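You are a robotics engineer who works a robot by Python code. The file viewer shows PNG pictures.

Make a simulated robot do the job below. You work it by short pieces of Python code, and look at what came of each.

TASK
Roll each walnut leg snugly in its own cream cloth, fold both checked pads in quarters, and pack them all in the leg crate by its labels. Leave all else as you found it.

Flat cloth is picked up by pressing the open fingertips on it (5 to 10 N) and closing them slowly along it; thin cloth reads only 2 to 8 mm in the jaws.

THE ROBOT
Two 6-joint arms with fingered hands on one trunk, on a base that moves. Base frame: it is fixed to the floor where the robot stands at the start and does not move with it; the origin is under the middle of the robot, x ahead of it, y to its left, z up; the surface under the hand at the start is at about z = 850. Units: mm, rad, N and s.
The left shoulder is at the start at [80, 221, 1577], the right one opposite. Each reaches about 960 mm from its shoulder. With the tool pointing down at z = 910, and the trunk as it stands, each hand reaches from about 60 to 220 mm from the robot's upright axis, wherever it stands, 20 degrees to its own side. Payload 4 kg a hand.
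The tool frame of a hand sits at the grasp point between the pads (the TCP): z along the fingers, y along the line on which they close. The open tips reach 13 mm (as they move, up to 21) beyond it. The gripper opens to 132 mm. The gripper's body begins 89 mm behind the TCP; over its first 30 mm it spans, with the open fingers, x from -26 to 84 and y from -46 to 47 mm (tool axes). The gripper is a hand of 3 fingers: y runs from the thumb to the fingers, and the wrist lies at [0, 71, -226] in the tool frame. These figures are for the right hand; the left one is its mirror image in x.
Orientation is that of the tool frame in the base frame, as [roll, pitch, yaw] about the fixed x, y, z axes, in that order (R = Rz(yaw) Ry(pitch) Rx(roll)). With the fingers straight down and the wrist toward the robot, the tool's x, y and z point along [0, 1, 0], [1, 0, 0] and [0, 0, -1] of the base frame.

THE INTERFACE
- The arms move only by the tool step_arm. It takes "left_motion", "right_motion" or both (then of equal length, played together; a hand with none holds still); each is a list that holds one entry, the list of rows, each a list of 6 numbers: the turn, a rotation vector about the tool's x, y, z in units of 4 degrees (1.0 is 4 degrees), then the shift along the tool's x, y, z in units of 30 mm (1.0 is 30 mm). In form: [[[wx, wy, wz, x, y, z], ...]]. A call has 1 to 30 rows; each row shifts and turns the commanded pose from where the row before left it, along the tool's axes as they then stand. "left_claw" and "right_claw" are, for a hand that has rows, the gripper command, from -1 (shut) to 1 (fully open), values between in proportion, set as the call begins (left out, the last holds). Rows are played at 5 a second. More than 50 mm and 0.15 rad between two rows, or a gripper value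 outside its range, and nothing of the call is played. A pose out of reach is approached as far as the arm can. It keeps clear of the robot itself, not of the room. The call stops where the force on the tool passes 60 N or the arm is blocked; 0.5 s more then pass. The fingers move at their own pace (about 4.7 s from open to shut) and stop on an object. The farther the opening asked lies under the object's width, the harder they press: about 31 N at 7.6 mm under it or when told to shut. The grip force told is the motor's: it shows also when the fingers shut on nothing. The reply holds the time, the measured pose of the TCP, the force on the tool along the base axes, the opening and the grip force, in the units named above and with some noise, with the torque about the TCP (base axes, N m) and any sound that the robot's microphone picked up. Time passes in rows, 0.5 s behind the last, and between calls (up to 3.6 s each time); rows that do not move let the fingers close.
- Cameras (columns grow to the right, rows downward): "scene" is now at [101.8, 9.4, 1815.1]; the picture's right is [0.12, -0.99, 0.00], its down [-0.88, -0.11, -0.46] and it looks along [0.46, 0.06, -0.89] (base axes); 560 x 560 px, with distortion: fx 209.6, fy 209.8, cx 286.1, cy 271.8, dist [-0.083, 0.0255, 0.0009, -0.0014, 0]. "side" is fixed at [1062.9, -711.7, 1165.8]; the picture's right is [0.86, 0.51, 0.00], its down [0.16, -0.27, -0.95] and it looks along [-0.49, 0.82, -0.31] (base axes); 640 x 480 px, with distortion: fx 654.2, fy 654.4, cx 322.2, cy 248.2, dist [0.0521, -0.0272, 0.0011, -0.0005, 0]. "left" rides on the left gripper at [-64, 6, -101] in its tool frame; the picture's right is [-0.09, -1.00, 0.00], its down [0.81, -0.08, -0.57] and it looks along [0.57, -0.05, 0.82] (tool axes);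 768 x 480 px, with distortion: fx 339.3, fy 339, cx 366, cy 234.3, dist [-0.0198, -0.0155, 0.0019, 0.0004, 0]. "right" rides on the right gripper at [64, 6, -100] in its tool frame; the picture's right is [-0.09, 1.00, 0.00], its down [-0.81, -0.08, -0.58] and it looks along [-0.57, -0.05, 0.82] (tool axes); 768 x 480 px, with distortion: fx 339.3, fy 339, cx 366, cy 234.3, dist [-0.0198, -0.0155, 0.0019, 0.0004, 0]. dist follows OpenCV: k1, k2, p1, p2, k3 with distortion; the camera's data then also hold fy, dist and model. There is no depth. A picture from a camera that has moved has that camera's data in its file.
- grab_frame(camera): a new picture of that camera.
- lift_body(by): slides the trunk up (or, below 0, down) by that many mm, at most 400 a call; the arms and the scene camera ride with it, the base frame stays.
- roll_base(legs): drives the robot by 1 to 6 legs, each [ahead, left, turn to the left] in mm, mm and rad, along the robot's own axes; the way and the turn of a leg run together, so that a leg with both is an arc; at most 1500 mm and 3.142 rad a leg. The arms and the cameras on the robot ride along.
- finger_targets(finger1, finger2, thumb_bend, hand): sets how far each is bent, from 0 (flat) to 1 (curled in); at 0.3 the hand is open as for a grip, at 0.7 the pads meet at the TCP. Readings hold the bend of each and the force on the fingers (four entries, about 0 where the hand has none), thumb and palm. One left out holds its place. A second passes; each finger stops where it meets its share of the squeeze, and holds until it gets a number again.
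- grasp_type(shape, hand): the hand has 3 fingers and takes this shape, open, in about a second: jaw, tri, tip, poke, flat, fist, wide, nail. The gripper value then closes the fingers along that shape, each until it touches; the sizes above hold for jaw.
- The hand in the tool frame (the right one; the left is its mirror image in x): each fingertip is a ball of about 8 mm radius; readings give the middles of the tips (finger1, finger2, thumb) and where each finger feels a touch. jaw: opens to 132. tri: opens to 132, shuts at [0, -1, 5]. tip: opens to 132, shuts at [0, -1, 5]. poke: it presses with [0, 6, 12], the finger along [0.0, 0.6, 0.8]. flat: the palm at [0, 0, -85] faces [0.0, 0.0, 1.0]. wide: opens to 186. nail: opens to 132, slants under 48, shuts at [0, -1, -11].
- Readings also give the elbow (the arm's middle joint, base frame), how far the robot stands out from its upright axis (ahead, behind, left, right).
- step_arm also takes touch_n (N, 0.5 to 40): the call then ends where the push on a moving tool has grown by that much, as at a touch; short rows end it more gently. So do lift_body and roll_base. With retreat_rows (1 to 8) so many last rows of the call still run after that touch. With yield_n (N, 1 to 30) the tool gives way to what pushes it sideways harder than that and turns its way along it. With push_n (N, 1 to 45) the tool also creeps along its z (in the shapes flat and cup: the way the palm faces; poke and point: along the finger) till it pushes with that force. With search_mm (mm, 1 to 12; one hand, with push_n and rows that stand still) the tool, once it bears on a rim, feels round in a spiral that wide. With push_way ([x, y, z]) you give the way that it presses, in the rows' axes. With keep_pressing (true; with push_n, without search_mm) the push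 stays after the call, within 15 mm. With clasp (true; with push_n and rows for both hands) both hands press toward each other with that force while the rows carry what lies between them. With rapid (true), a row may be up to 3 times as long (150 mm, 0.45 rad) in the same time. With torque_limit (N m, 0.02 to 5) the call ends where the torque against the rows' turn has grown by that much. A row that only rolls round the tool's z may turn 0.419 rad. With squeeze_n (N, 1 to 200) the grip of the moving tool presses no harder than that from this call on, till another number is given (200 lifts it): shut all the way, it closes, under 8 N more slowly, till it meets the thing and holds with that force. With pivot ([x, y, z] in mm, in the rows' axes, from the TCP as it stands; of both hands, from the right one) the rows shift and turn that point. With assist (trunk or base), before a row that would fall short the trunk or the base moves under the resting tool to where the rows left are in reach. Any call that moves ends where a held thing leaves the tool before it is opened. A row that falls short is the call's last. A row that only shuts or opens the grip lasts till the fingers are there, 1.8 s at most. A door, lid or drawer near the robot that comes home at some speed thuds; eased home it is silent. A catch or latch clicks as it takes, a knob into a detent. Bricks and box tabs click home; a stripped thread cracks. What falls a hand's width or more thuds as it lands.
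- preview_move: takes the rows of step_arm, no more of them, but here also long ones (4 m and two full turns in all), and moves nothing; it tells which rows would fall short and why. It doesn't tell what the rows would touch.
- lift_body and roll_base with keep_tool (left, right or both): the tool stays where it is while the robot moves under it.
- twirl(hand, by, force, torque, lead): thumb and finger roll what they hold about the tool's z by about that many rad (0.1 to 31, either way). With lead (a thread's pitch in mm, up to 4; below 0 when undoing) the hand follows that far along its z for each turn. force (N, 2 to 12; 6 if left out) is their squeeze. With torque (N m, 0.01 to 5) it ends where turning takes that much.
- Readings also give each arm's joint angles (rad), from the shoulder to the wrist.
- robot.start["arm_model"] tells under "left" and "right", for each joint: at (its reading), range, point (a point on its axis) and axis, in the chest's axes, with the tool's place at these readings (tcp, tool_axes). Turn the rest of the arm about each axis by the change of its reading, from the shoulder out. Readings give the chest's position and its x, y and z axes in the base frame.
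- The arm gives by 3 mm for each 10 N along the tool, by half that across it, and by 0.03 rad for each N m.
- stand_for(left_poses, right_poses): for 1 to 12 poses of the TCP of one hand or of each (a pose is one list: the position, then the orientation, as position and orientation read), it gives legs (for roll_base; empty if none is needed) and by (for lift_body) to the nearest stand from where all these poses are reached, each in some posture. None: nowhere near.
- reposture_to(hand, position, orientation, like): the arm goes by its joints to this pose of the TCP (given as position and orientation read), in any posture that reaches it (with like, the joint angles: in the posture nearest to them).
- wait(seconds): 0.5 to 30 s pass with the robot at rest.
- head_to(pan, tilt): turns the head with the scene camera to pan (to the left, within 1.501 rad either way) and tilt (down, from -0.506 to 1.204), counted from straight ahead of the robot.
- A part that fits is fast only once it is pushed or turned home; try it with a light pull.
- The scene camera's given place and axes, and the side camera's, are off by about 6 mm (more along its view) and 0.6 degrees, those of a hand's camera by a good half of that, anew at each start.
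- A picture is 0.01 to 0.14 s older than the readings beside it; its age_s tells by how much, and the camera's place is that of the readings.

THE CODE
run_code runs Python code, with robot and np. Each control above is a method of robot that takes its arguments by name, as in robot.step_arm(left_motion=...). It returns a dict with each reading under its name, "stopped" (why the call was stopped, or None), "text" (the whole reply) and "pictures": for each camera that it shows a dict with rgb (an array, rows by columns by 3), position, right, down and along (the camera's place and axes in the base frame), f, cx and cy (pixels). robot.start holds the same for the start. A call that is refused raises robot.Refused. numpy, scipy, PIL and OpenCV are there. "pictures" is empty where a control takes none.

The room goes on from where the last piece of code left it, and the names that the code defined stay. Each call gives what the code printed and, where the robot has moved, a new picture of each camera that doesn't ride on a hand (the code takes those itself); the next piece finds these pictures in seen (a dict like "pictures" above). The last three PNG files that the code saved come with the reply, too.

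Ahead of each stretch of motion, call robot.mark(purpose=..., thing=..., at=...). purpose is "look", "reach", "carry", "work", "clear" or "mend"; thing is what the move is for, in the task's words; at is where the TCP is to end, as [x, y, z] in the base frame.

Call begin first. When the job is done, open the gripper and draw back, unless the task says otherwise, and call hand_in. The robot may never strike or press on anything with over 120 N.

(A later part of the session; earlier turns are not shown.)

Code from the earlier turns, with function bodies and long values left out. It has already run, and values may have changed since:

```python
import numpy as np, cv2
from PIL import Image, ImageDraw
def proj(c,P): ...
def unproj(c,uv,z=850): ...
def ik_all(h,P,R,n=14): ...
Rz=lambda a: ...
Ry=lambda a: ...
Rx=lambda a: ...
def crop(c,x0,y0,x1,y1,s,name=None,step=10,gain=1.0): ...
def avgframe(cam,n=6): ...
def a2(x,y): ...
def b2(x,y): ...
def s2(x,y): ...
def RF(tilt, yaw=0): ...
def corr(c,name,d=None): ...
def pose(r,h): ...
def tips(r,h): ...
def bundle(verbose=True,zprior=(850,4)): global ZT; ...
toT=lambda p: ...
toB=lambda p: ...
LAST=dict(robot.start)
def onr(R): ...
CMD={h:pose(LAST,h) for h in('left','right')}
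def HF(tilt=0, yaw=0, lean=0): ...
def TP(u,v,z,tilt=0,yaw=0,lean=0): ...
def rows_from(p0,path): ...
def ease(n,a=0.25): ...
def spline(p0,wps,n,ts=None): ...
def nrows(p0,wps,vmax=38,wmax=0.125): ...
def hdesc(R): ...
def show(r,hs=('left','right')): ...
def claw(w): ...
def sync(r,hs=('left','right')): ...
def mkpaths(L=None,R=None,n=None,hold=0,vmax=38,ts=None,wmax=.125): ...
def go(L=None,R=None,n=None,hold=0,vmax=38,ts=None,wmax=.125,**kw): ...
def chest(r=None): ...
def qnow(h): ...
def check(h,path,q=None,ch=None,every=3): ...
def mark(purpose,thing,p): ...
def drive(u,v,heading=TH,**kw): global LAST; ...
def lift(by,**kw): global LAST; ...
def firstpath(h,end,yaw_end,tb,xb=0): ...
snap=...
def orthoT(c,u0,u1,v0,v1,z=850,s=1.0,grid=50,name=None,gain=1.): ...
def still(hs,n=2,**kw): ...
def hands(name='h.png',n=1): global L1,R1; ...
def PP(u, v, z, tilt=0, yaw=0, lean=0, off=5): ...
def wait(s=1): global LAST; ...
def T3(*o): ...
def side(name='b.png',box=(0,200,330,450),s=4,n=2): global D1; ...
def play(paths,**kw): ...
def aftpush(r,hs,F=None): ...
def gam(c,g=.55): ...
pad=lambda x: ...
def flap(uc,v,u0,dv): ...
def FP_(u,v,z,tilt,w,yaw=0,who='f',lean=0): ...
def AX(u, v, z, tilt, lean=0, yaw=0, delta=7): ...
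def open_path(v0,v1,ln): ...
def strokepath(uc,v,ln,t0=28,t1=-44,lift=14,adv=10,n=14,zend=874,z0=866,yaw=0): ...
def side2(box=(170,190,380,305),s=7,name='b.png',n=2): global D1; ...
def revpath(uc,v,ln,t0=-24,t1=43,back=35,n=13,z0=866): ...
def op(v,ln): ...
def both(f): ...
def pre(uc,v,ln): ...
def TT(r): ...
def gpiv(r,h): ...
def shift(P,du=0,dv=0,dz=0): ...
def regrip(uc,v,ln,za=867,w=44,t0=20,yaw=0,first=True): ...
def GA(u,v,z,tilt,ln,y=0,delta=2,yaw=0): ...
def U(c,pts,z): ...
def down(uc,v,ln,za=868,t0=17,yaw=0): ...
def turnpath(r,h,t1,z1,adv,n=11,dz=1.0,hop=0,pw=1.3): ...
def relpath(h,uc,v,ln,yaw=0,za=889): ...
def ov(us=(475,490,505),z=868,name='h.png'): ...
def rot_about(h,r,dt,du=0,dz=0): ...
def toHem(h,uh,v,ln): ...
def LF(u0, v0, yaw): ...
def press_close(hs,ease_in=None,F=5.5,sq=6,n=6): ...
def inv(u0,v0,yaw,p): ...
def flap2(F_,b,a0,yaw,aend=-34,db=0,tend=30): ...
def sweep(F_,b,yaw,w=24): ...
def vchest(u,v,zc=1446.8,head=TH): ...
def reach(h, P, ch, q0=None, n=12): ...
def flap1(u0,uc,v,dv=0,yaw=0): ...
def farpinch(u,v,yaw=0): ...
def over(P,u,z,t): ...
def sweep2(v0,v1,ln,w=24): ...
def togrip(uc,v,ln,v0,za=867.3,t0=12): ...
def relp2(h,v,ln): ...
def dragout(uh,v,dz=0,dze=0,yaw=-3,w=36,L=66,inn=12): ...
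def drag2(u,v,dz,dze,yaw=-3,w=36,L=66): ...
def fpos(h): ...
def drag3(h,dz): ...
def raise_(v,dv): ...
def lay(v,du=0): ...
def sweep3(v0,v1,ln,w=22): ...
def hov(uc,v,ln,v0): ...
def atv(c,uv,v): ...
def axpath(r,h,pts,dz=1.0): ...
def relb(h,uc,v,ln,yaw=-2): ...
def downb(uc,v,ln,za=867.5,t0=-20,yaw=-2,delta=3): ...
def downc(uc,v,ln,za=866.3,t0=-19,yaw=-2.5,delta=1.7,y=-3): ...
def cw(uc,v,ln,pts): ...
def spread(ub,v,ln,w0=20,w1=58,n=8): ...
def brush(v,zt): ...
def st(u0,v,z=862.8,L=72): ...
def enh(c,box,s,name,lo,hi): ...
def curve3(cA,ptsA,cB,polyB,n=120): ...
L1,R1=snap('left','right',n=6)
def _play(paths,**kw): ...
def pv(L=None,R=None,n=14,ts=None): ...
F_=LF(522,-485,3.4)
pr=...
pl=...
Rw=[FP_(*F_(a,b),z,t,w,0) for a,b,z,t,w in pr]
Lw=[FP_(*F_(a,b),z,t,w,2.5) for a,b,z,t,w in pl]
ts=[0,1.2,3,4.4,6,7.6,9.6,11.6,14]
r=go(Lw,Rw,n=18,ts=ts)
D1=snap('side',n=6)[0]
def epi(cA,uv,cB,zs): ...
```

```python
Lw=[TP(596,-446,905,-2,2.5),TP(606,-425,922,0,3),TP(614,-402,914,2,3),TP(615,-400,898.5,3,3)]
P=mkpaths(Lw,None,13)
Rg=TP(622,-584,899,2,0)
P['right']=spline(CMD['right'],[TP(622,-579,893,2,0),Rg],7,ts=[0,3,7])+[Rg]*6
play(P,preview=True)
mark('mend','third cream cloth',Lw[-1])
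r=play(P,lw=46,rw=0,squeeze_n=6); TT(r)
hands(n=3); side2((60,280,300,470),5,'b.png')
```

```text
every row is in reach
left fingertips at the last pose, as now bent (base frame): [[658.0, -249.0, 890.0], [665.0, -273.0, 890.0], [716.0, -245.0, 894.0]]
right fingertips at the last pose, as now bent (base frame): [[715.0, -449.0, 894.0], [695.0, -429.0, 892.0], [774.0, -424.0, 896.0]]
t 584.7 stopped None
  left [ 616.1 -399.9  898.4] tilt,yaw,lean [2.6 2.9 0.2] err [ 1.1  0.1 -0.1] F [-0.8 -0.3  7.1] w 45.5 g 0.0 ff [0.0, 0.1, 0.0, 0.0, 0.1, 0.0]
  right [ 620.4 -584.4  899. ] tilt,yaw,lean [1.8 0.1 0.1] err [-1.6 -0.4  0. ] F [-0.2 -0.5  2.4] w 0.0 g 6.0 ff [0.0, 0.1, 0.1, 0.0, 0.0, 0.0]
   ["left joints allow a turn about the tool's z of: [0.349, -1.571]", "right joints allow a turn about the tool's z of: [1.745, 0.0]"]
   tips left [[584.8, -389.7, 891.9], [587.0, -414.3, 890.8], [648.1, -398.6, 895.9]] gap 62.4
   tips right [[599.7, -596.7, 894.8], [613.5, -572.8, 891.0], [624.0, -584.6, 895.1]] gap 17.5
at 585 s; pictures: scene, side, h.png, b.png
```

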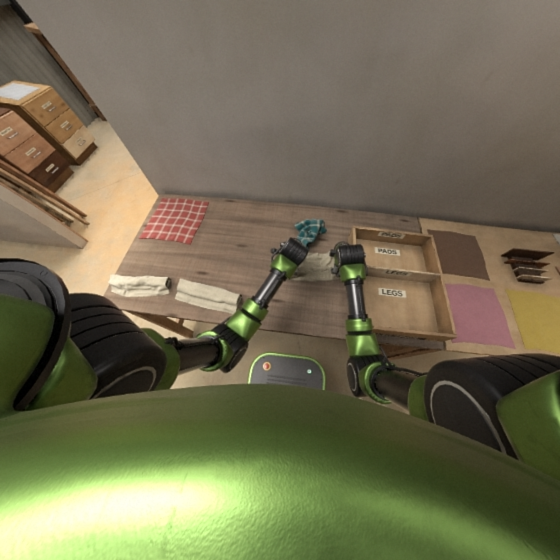

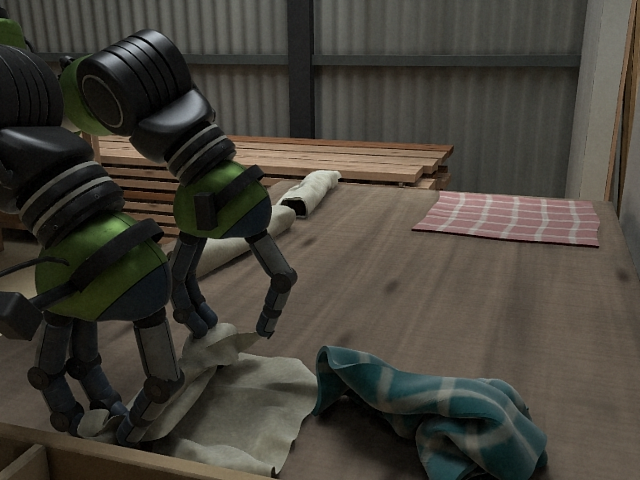

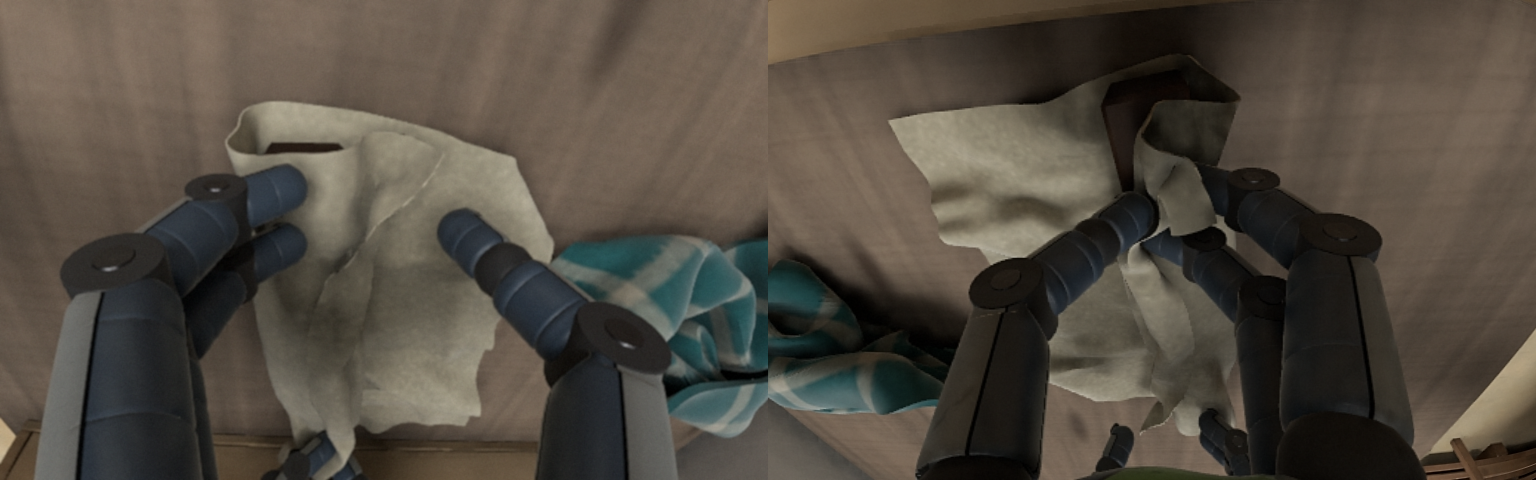

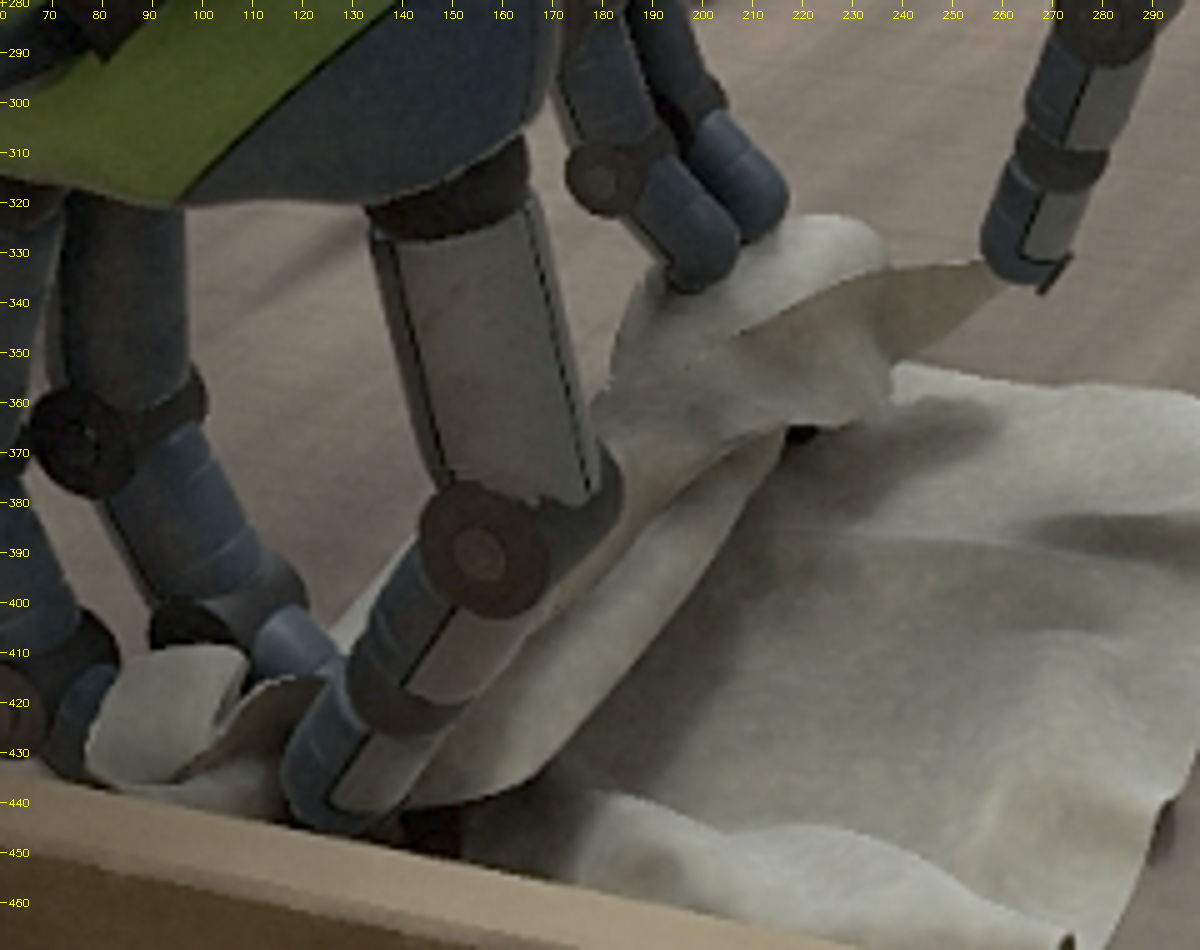

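```python
crop(gam(R1,.65),290,40,520,450,2.6,'a.png')
crop(gam(L1,.75),210,90,480,480,2.8,'c.png')
print('left square',U(L1,[(270,143),(338,144)],868),U(L1,[(263,152),(343,150)],882))
print('right square',U(R1,[(335,103),(352,190)],882),U(R1,[(343,84),(412,70)],852))
print('left corner',T3((L1,(445,152)),(D1,(260,332))), T3((L1,(445,152)),(R1,(372,431))))
for uv in[(415,195),(375,228),(335,272),(315,330),(305,380)]:
    print(uv,[(z,np.round(proj(D1,unproj(L1,[uv],z))[0]).tolist(),np.round(proj(R1,unproj(L1,[uv],z))[0]).tolist(),toT(unproj(L1,[uv],z)[0]).round(0).tolist()[:2]) for z in (880,890)])
```

```text
left square [[576.8, -384.6, 868.0], [602.4, -381.6, 868.0]] [[577.0, -382.7, 882.0], [604.0, -378.5, 882.0]]
right square [[630.1, -623.6, 882.0], [628.1, -588.4, 882.0]] [[629.9, -624.0, 852.0], [600.4, -627.0, 852.0]]
left corner (array([ 637.1, -376.7,  879.7]), array([3.6, 3.6])) (array([ 638.6, -374.8,  880.8]), array([1.3, 1.3]))
(415, 195) [(880, [253.0, 338.0], [375.0, 419.0], [634.0, -394.0]), (890, [252.0, 326.0], [379.0, 436.0], [631.0, -388.0])]
(375, 228) [(880, [234.0, 343.0], [391.0, 407.0], [621.0, -410.0]), (890, [235.0, 331.0], [394.0, 426.0], [619.0, -404.0])]
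(335, 272) [(880, [209.0, 353.0], [410.0, 388.0], [607.0, -436.0]), (890, [212.0, 339.0], [412.0, 409.0], [606.0, -427.0])]
(315, 330) [(880, [181.0, 373.0], [419.0, 351.0], [601.0, -475.0]), (890, [187.0, 356.0], [420.0, 378.0], [601.0, -463.0])]
(305, 380) [(880, [150.0, 398.0], [424.0, 299.0], [598.0, -520.0]), (890, [159.0, 378.0], [426.0, 334.0], [598.0, -504.0])]
at 585 s; pictures: a.png, c.png
```

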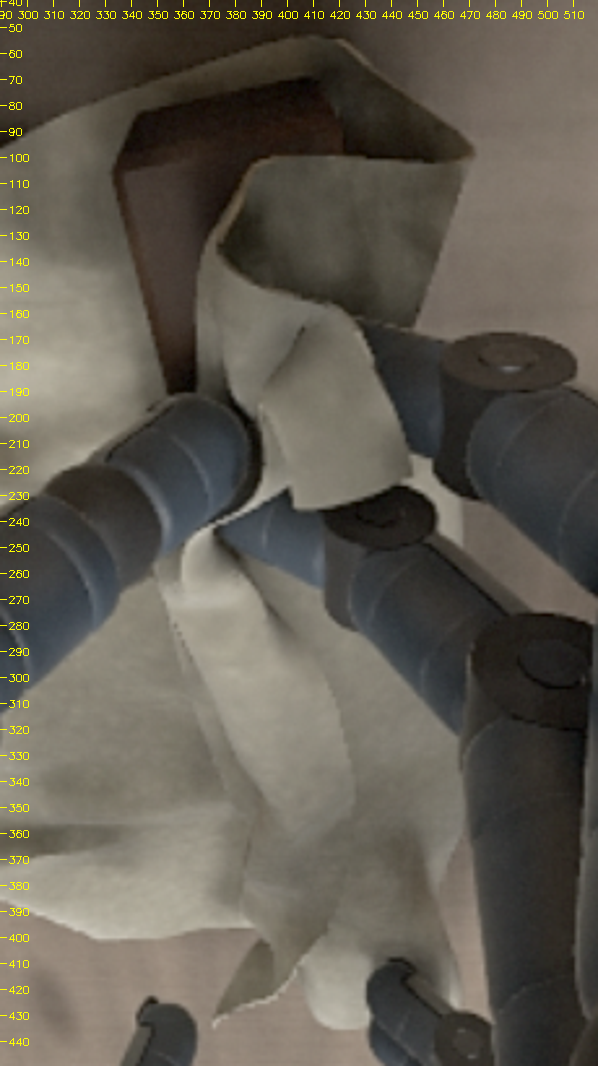

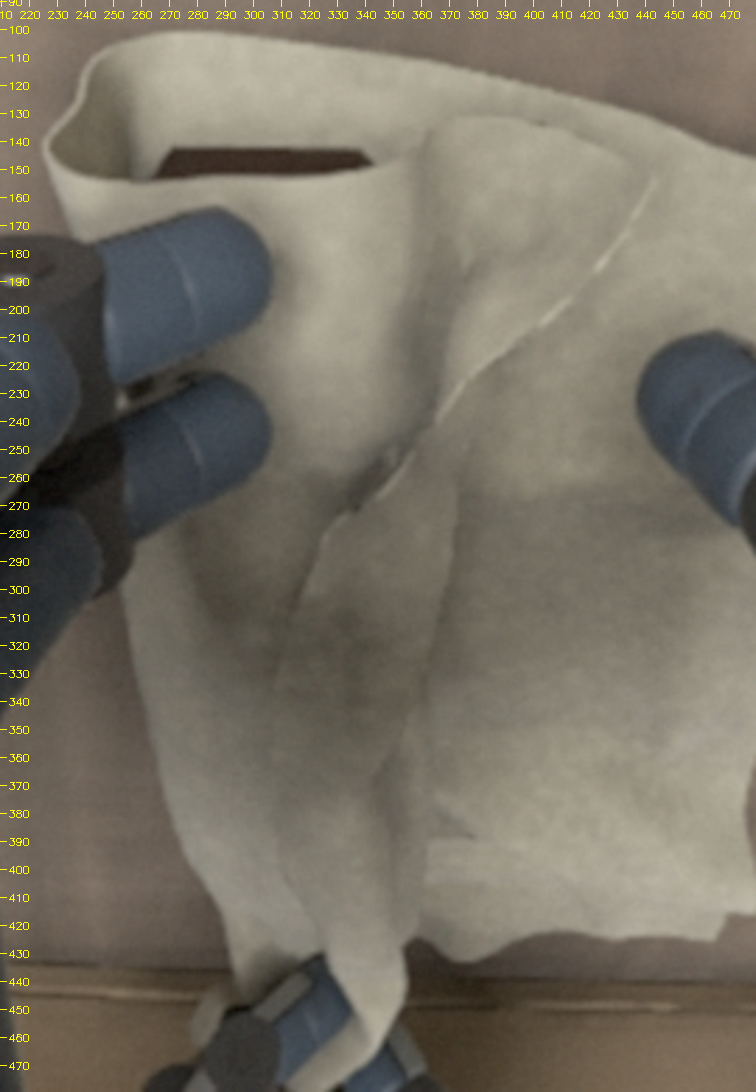

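```python
Rw=[PP(626,-587,900,-2,0),PP(644,-590,896,-12,0),PP(656,-591,884,-20,0),PP(661,-591,874,-24,0)]
pv(None,Rw,9)
mark('work','third cream cloth',Rw[-1])
r=go(None,Rw,n=9); TT(r); show(r,['left'])
hands(n=3); side2((60,280,320,470),4.5,'b.png')
```

```text
['every row is in reach']
t 587.1 stopped None
  right [ 662.  -589.2  877.7] tilt,yaw,lean [-24.   -0.7  -0.2] err [-1.   1.8 -0.9] F [-0.2 -0.1  2.2] w 0.0 g 6.1 ff [0.1, 0.1, 0.0, 0.1, 0.0, 0.0]
   ["right joints allow a turn about the tool's z of: [1.745, 0.0]"]
   tips left [[585.1, -389.7, 892.4], [587.3, -414.3, 891.2], [648.4, -398.6, 896.2]] gap 62.4
   tips right [[642.1, -601.3, 882.5], [652.4, -577.5, 873.5], [662.3, -588.2, 872.4]] gap 16.0
t 587.1 stopped None
  left [ 616.4 -399.8  898.8] tilt,yaw,lean [2.5 2.9 0.2] err [1.4 0.2 0.3] F [-0.3 -1.   8.2] w 44.7 g 0.1 ff [0.0, 0.0, 0.0, 0.0, 0.1, 0.1]
   ["right joints allow a turn about the tool's z of: [1.745, 0.0]"]
at 587 s; pictures: scene, side, h.png, b.png
```

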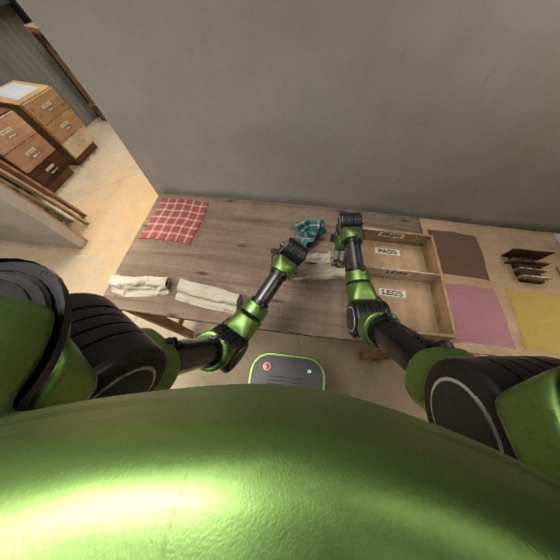

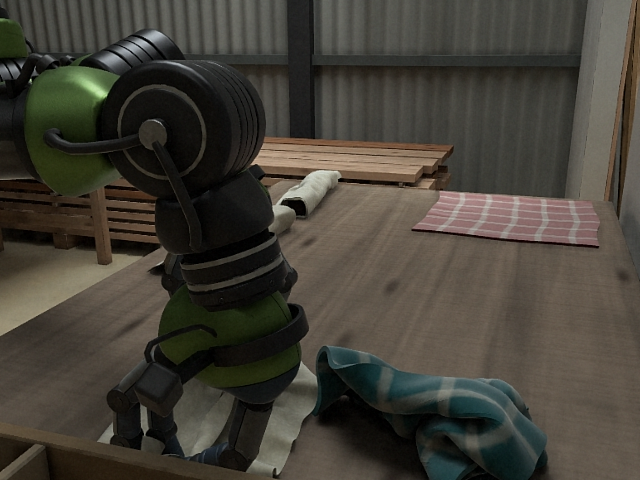

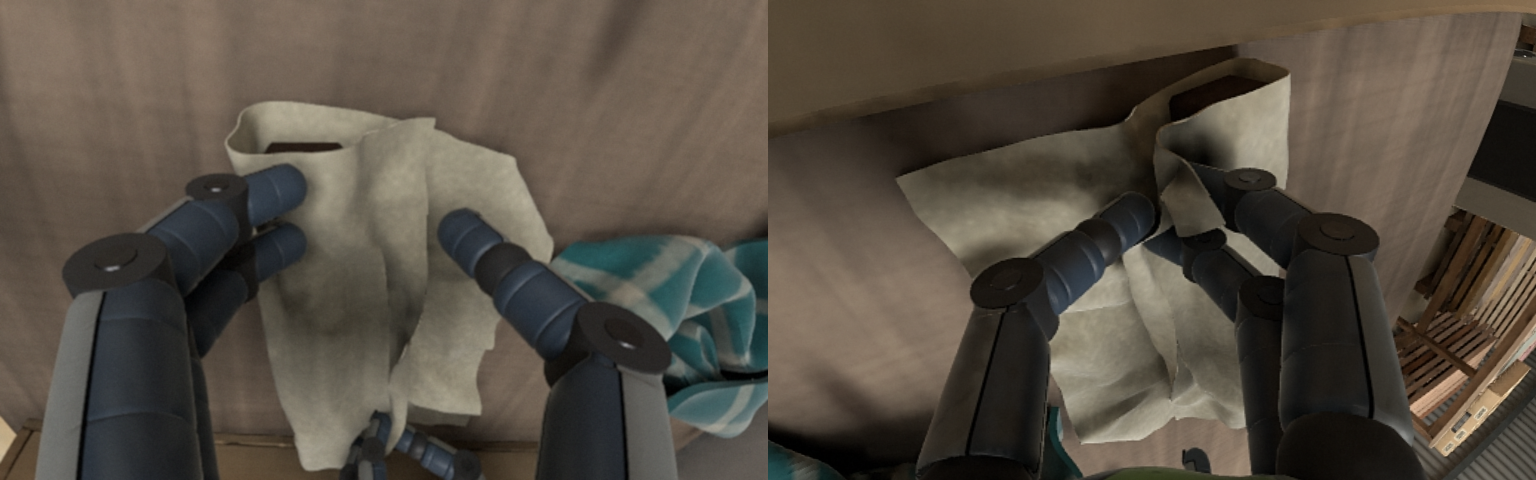

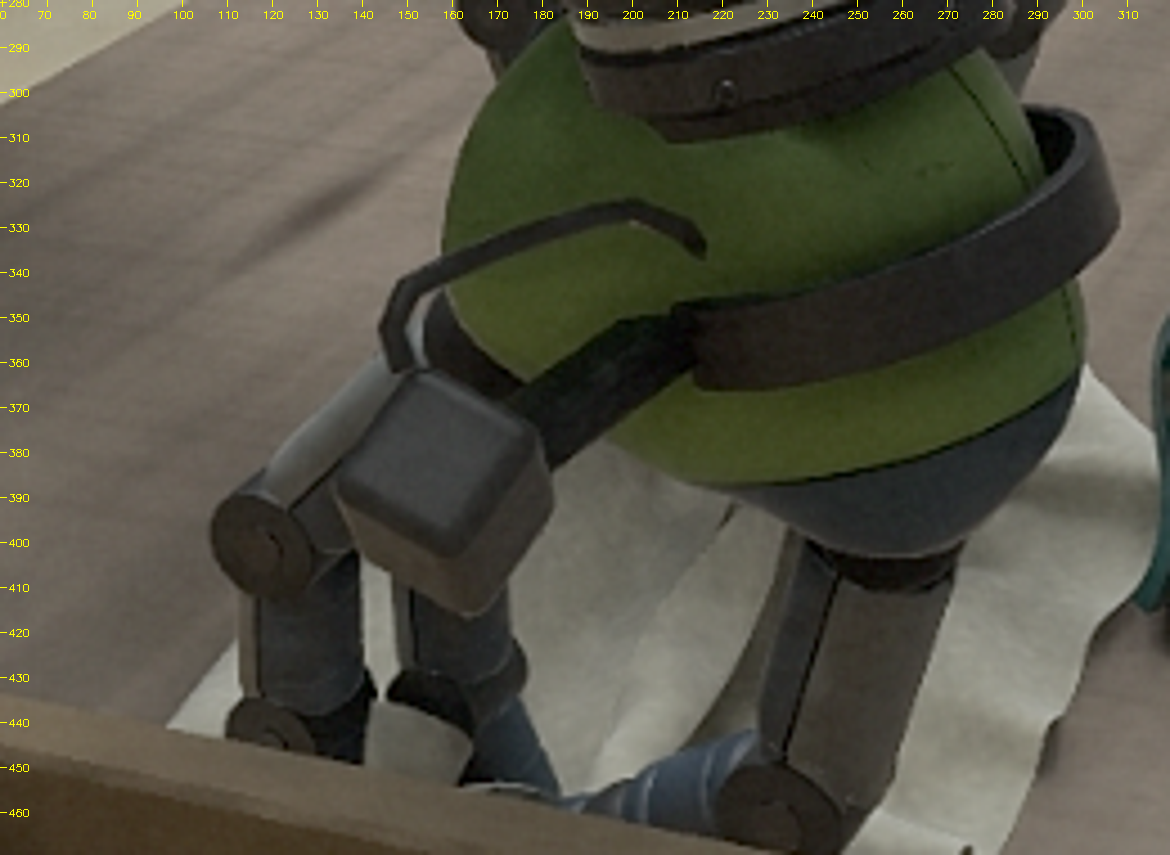

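```python
Rw=[FP_(652,-590,877,-16,10,0),FP_(662,-592,875,-6,22,0),FP_(678,-596,874,3,26,0),FP_(692,-598,880,8,26,0),FP_(696,-598,900,8,26,0)]
ts=[0,2,4,6,8,10]
pv(None,Rw,11,ts)
mark('clear','third cream cloth',Rw[-1])
r=go(None,Rw,n=11,ts=ts,rw=26); TT(r)
hands(n=3); side2((60,280,320,470),4.5,'b.png')
```

```text
['every row is in reach']
t 589.8 stopped None
  right [ 715.  -598.8  906.2] tilt,yaw,lean [ 7.9 -0.1  0.1] err [-1.2 -0.8 -1.2] F [ 0.  -1.7  0.2] w 26.0 g 0.2 ff [0.0, 0.1, 0.1, 0.0, 0.0, 0.1]
   ["right joints allow a turn about the tool's z of: [2.094, 0.0]"]
   tips left [[585.2, -389.7, 892.1], [587.5, -414.3, 890.9], [648.5, -398.5, 895.9]] gap 62.4
   tips right [[694.3, -610.5, 897.7], [695.5, -587.1, 899.5], [737.9, -598.6, 905.2]] gap 43.5
at 590 s; pictures: scene, side, h.png, b.png
```

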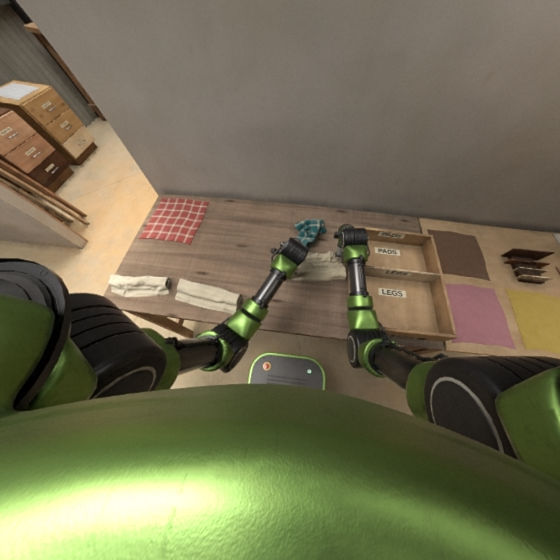

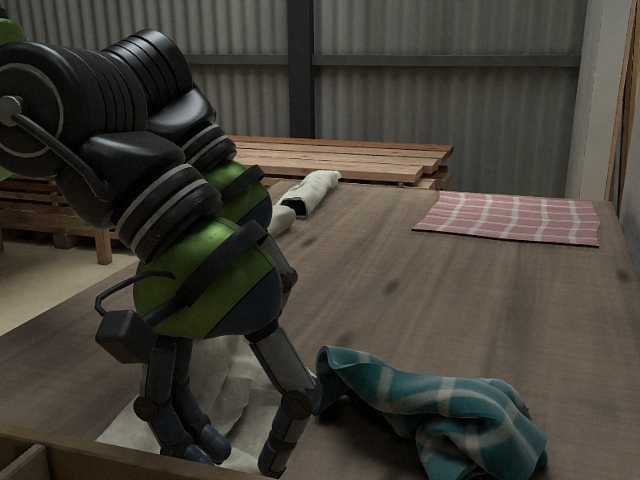

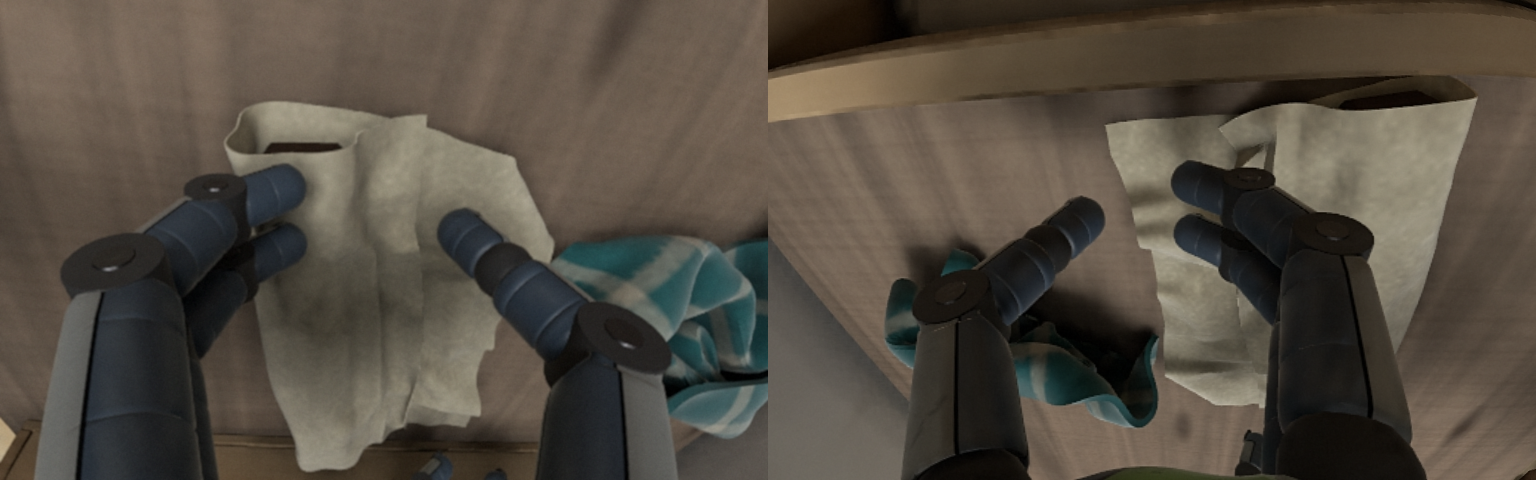

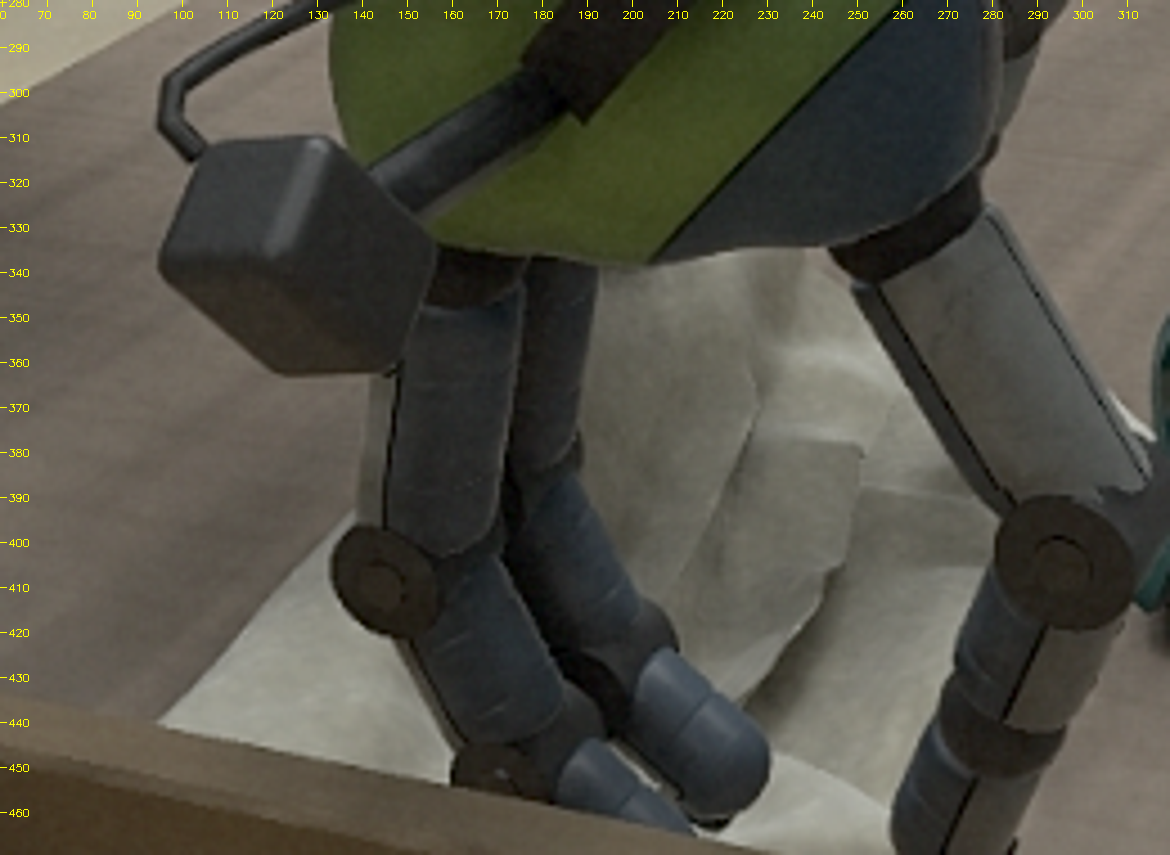

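```python
a=orthoT(gam(L1,.8),540,780,-660,-340,856,2.8,20); c=orthoT(gam(R1,.8),540,780,-660,-340,856,2.8,20)
Image.fromarray(np.hstack([a,c])).save('a.png')
crop(gam(R1,.65),420,50,730,250,3.6,'b.png')
print(U(R1,[(573,105),(665,100)],882),U(R1,[(580,98),(648,91)],852))
```

```text
[[643.2, -630.8, 882.0], [613.2, -631.6, 882.0]] [[629.1, -625.1, 852.0], [602.6, -627.1, 852.0]]
at 590 s; pictures: a.png, b.png
```

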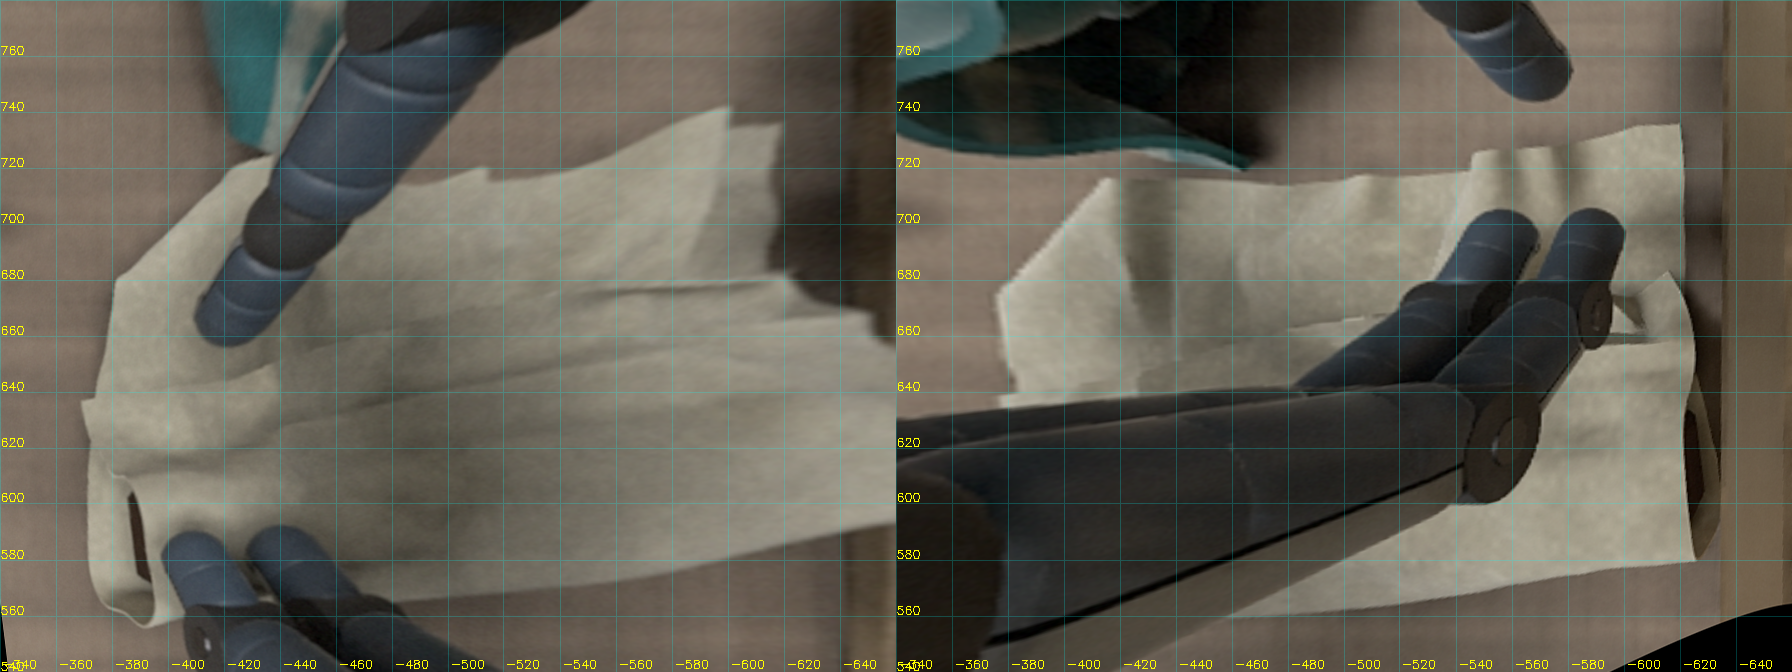

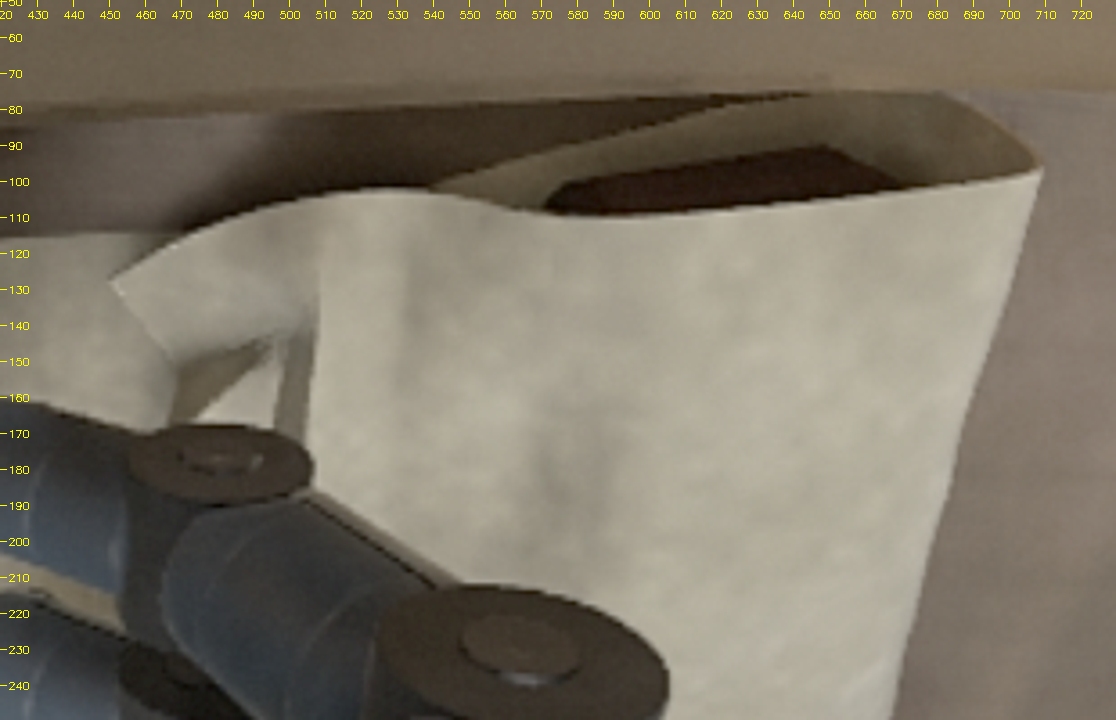

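```python
F_=LF(602.5,-503,5.8)
Lw=[FP_(*F_(50,100),903,0,56,3,who='t'),FP_(*F_(44,88),900,-5,62,3,who='t'),FP_(*F_(36,85),886,-8,62,3,who='t'),FP_(*F_(31,85),872,-8,62,3,who='t')]
Rw=[FP_(*F_(95,-97),912,3,40,0,who='t'),FP_(*F_(50,-93),908,-5,62,1,who='t'),FP_(*F_(38,-92),890,-8,62,1,who='t'),FP_(*F_(32,-92),873,-8,62,1,who='t')]
ts=[0,3,6,8,10]
pv(Lw,Rw,11,ts)
mark('reach','third cream cloth',Rw[-1])
r=go(Lw,Rw,n=11,ts=ts,lw=62,rw=62); TT(r)
hands(n=2)
```

```text
['every row is in reach']
t 593.0 stopped None
  left [ 587.  -416.1  879.8] tilt,yaw,lean [-7.9  3.   0.1] err [ 0.2  1.2 -2.1] F [ 0.6 -1.1  0. ] w 61.6 g 0.0 ff [0.0, 0.0, 0.0, 0.0, 0.1, 0.0]
  right [ 604.7 -592.1  881.5] tilt,yaw,lean [-8.2  0.8 -0.1] err [-0.9 -0.1 -1.4] F [ 0.6 -0.8  0.7] w 61.4 g 0.1 ff [0.1, 0.0, 0.0, 0.0, 0.1, 0.0]
   ["left joints allow a turn about the tool's z of: [0.349, -1.396]", "right joints allow a turn about the tool's z of: [1.571, 0.0]"]
   tips left [[546.9, -406.1, 880.6], [547.9, -430.9, 878.7], [625.8, -413.6, 870.5]] gap 79.1
   tips right [[566.2, -604.7, 881.2], [564.8, -580.8, 882.7], [644.2, -591.3, 872.3]] gap 79.3
at 593 s; pictures: scene, side, h.png
```

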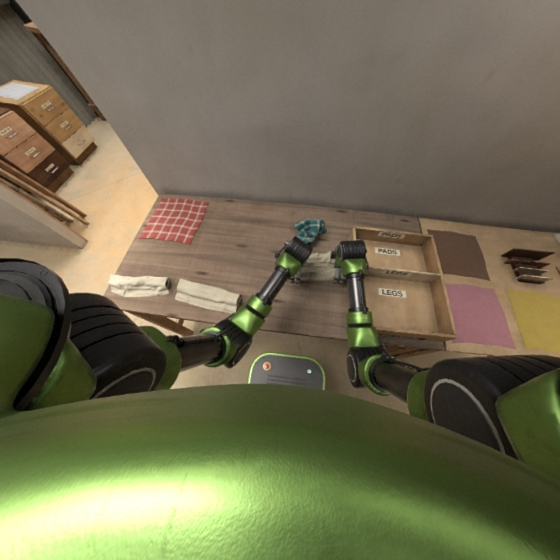

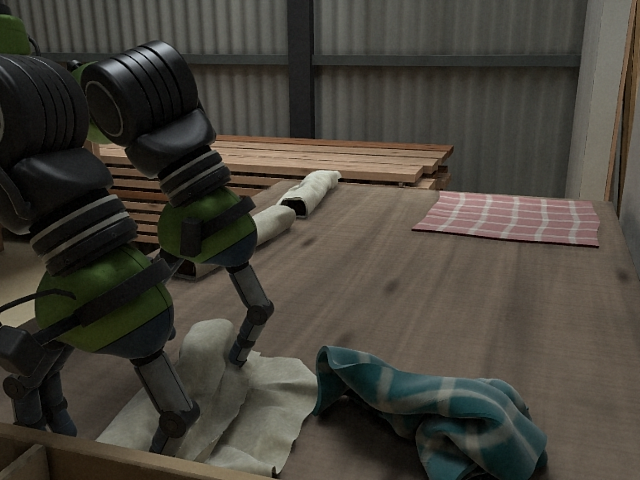

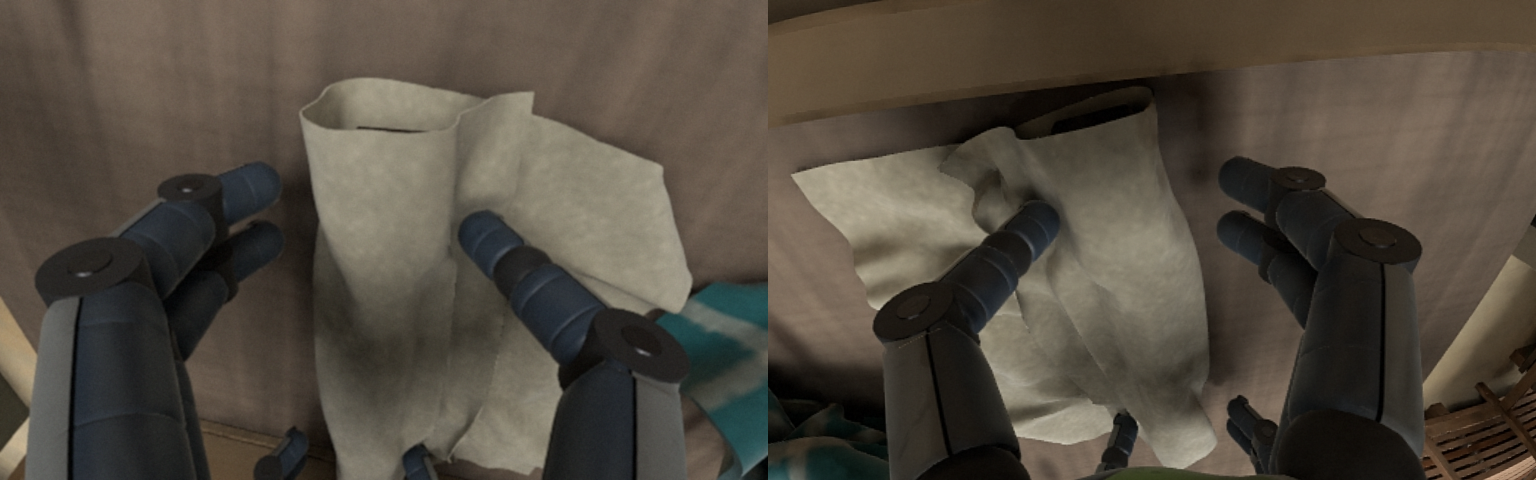

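```python
Lw=[shift(CMD['left'],-8,0,-1),shift(CMD['left'],-42,7,-1)]; Rw=[shift(CMD['right'],-8,0,-2.5),shift(CMD['right'],-50,7,-2.5)]
mark('work','third cream cloth',Rw[-1])
r=go(Lw,Rw,n=8); TT(r)
hands(n=3)
a=orthoT(gam(L1,.8),480,760,-660,-340,856,2.6,20); c=orthoT(gam(R1,.8),480,760,-660,-340,856,2.6,20)
Image.fromarray(np.hstack([a,c])).save('a.png')
```

```text
t 595.2 stopped None
  left [ 544.7 -409.1  878.5] tilt,yaw,lean [-7.9  3.   0.1] err [-0.1  1.2 -2.4] F [ 1.7 -1.2  0.2] w 61.9 g 0.0 ff [0.0, 0.0, 0.0, 0.0, 0.0, 0.0]
  right [ 555.7 -585.5  878.9] tilt,yaw,lean [-8.1  0.8 -0.1] err [ 0.  -0.5 -1.5] F [ 0.8 -0.7  1.1] w 61.6 g 0.1 ff [0.0, 0.1, 0.0, 0.1, 0.0, 0.0]
   ["left joints allow a turn about the tool's z of: [0.349, -1.222]", "right joints allow a turn about the tool's z of: [1.571, 0.0]"]
   tips left [[504.6, -399.1, 879.3], [505.6, -423.9, 877.4], [583.5, -406.5, 869.2]] gap 79.1
   tips right [[517.1, -598.1, 878.5], [515.8, -574.2, 880.0], [595.2, -584.7, 869.7]] gap 79.3
at 595 s; pictures: scene, side, h.png, a.png
```

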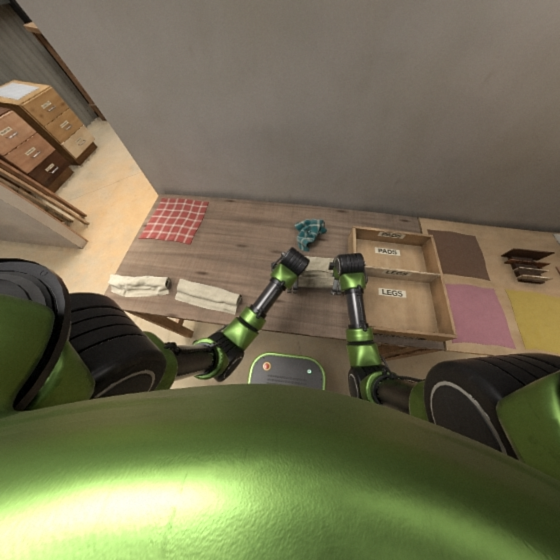

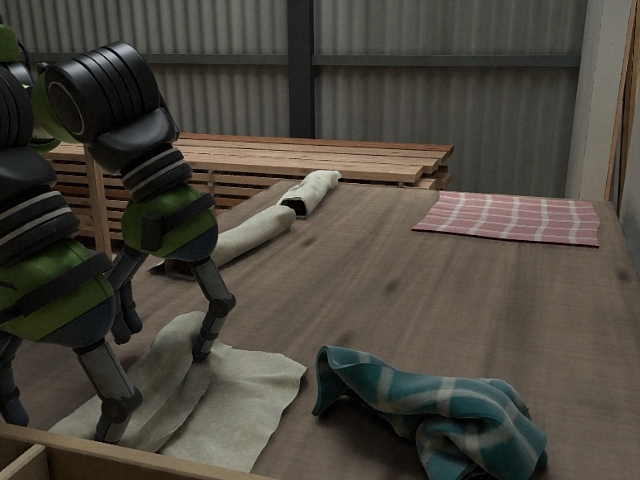

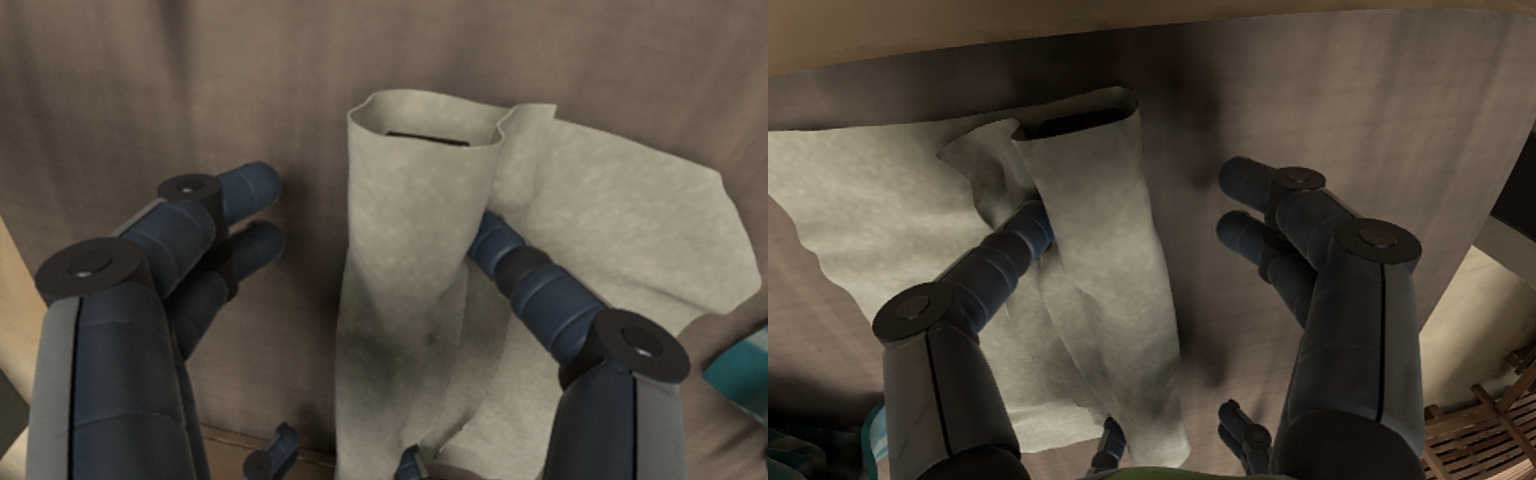

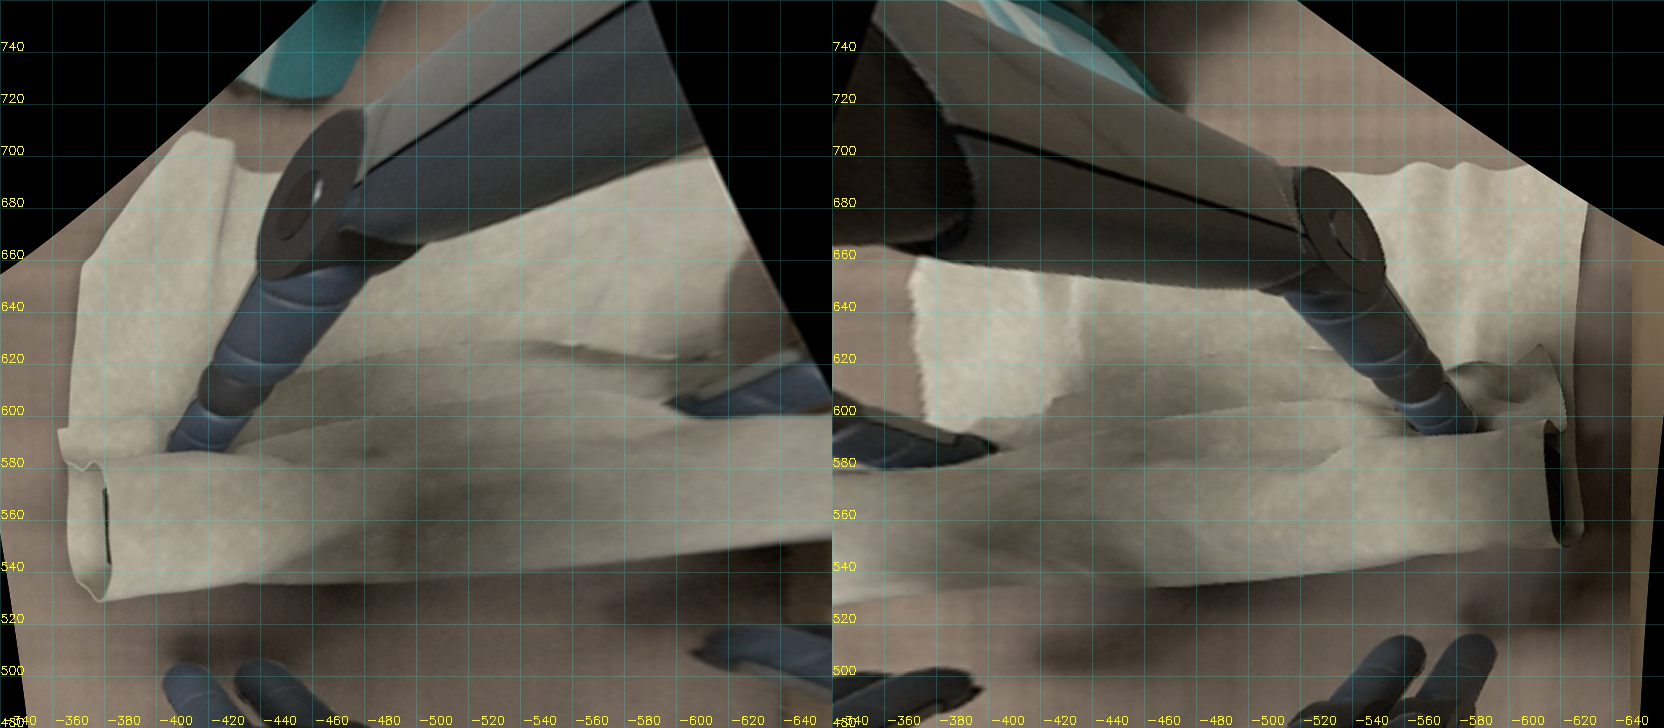

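```python
Lw=shift(CMD['left'],-34,6,0); Rw=shift(CMD['right'],-43,6,0)
mark('work','third cream cloth',Rw)
r=go(Lw,Rw,n=7); TT(r)
hands(n=3)
a=orthoT(gam(L1,.8),460,720,-660,-340,856,2.6,20); c=orthoT(gam(R1,.8),460,720,-660,-340,856,2.6,20)
Image.fromarray(np.hstack([a,c])).save('a.png')
D1=snap('side',n=3)[0]; Image.fromarray(orthoT(gam(D1,.7),460,760,-660,-340,854,2.6,20)).save('b.png')
```

```text
t 597.2 stopped None
  left [ 510.4 -403.7  878.6] tilt,yaw,lean [-7.9  3.   0.1] err [-0.4  0.6 -2.3] F [ 1.  -0.9 -0.2] w 61.9 g 0.0 ff [0.1, 0.1, 0.0, 0.1, 0.0, 0.1]
  right [ 512.3 -579.1  879.4] tilt,yaw,lean [-8.1  0.8 -0.1] err [-0.3 -0.2 -1. ] F [ 0.7 -0.5  0.2] w 61.6 g 0.1 ff [0.1, 0.1, 0.0, 0.0, 0.1, 0.0]
   ["left joints allow a turn about the tool's z of: [0.349, -1.222]", "right joints allow a turn about the tool's z of: [1.396, 0.0]"]
   tips left [[470.2, -393.7, 879.4], [471.3, -418.4, 877.5], [549.2, -401.1, 869.3]] gap 79.1
   tips right [[473.7, -591.7, 879.0], [472.4, -567.8, 880.5], [551.8, -578.4, 870.2]] gap 79.3
at 597 s; pictures: scene, side, h.png, a.png, b.png
```

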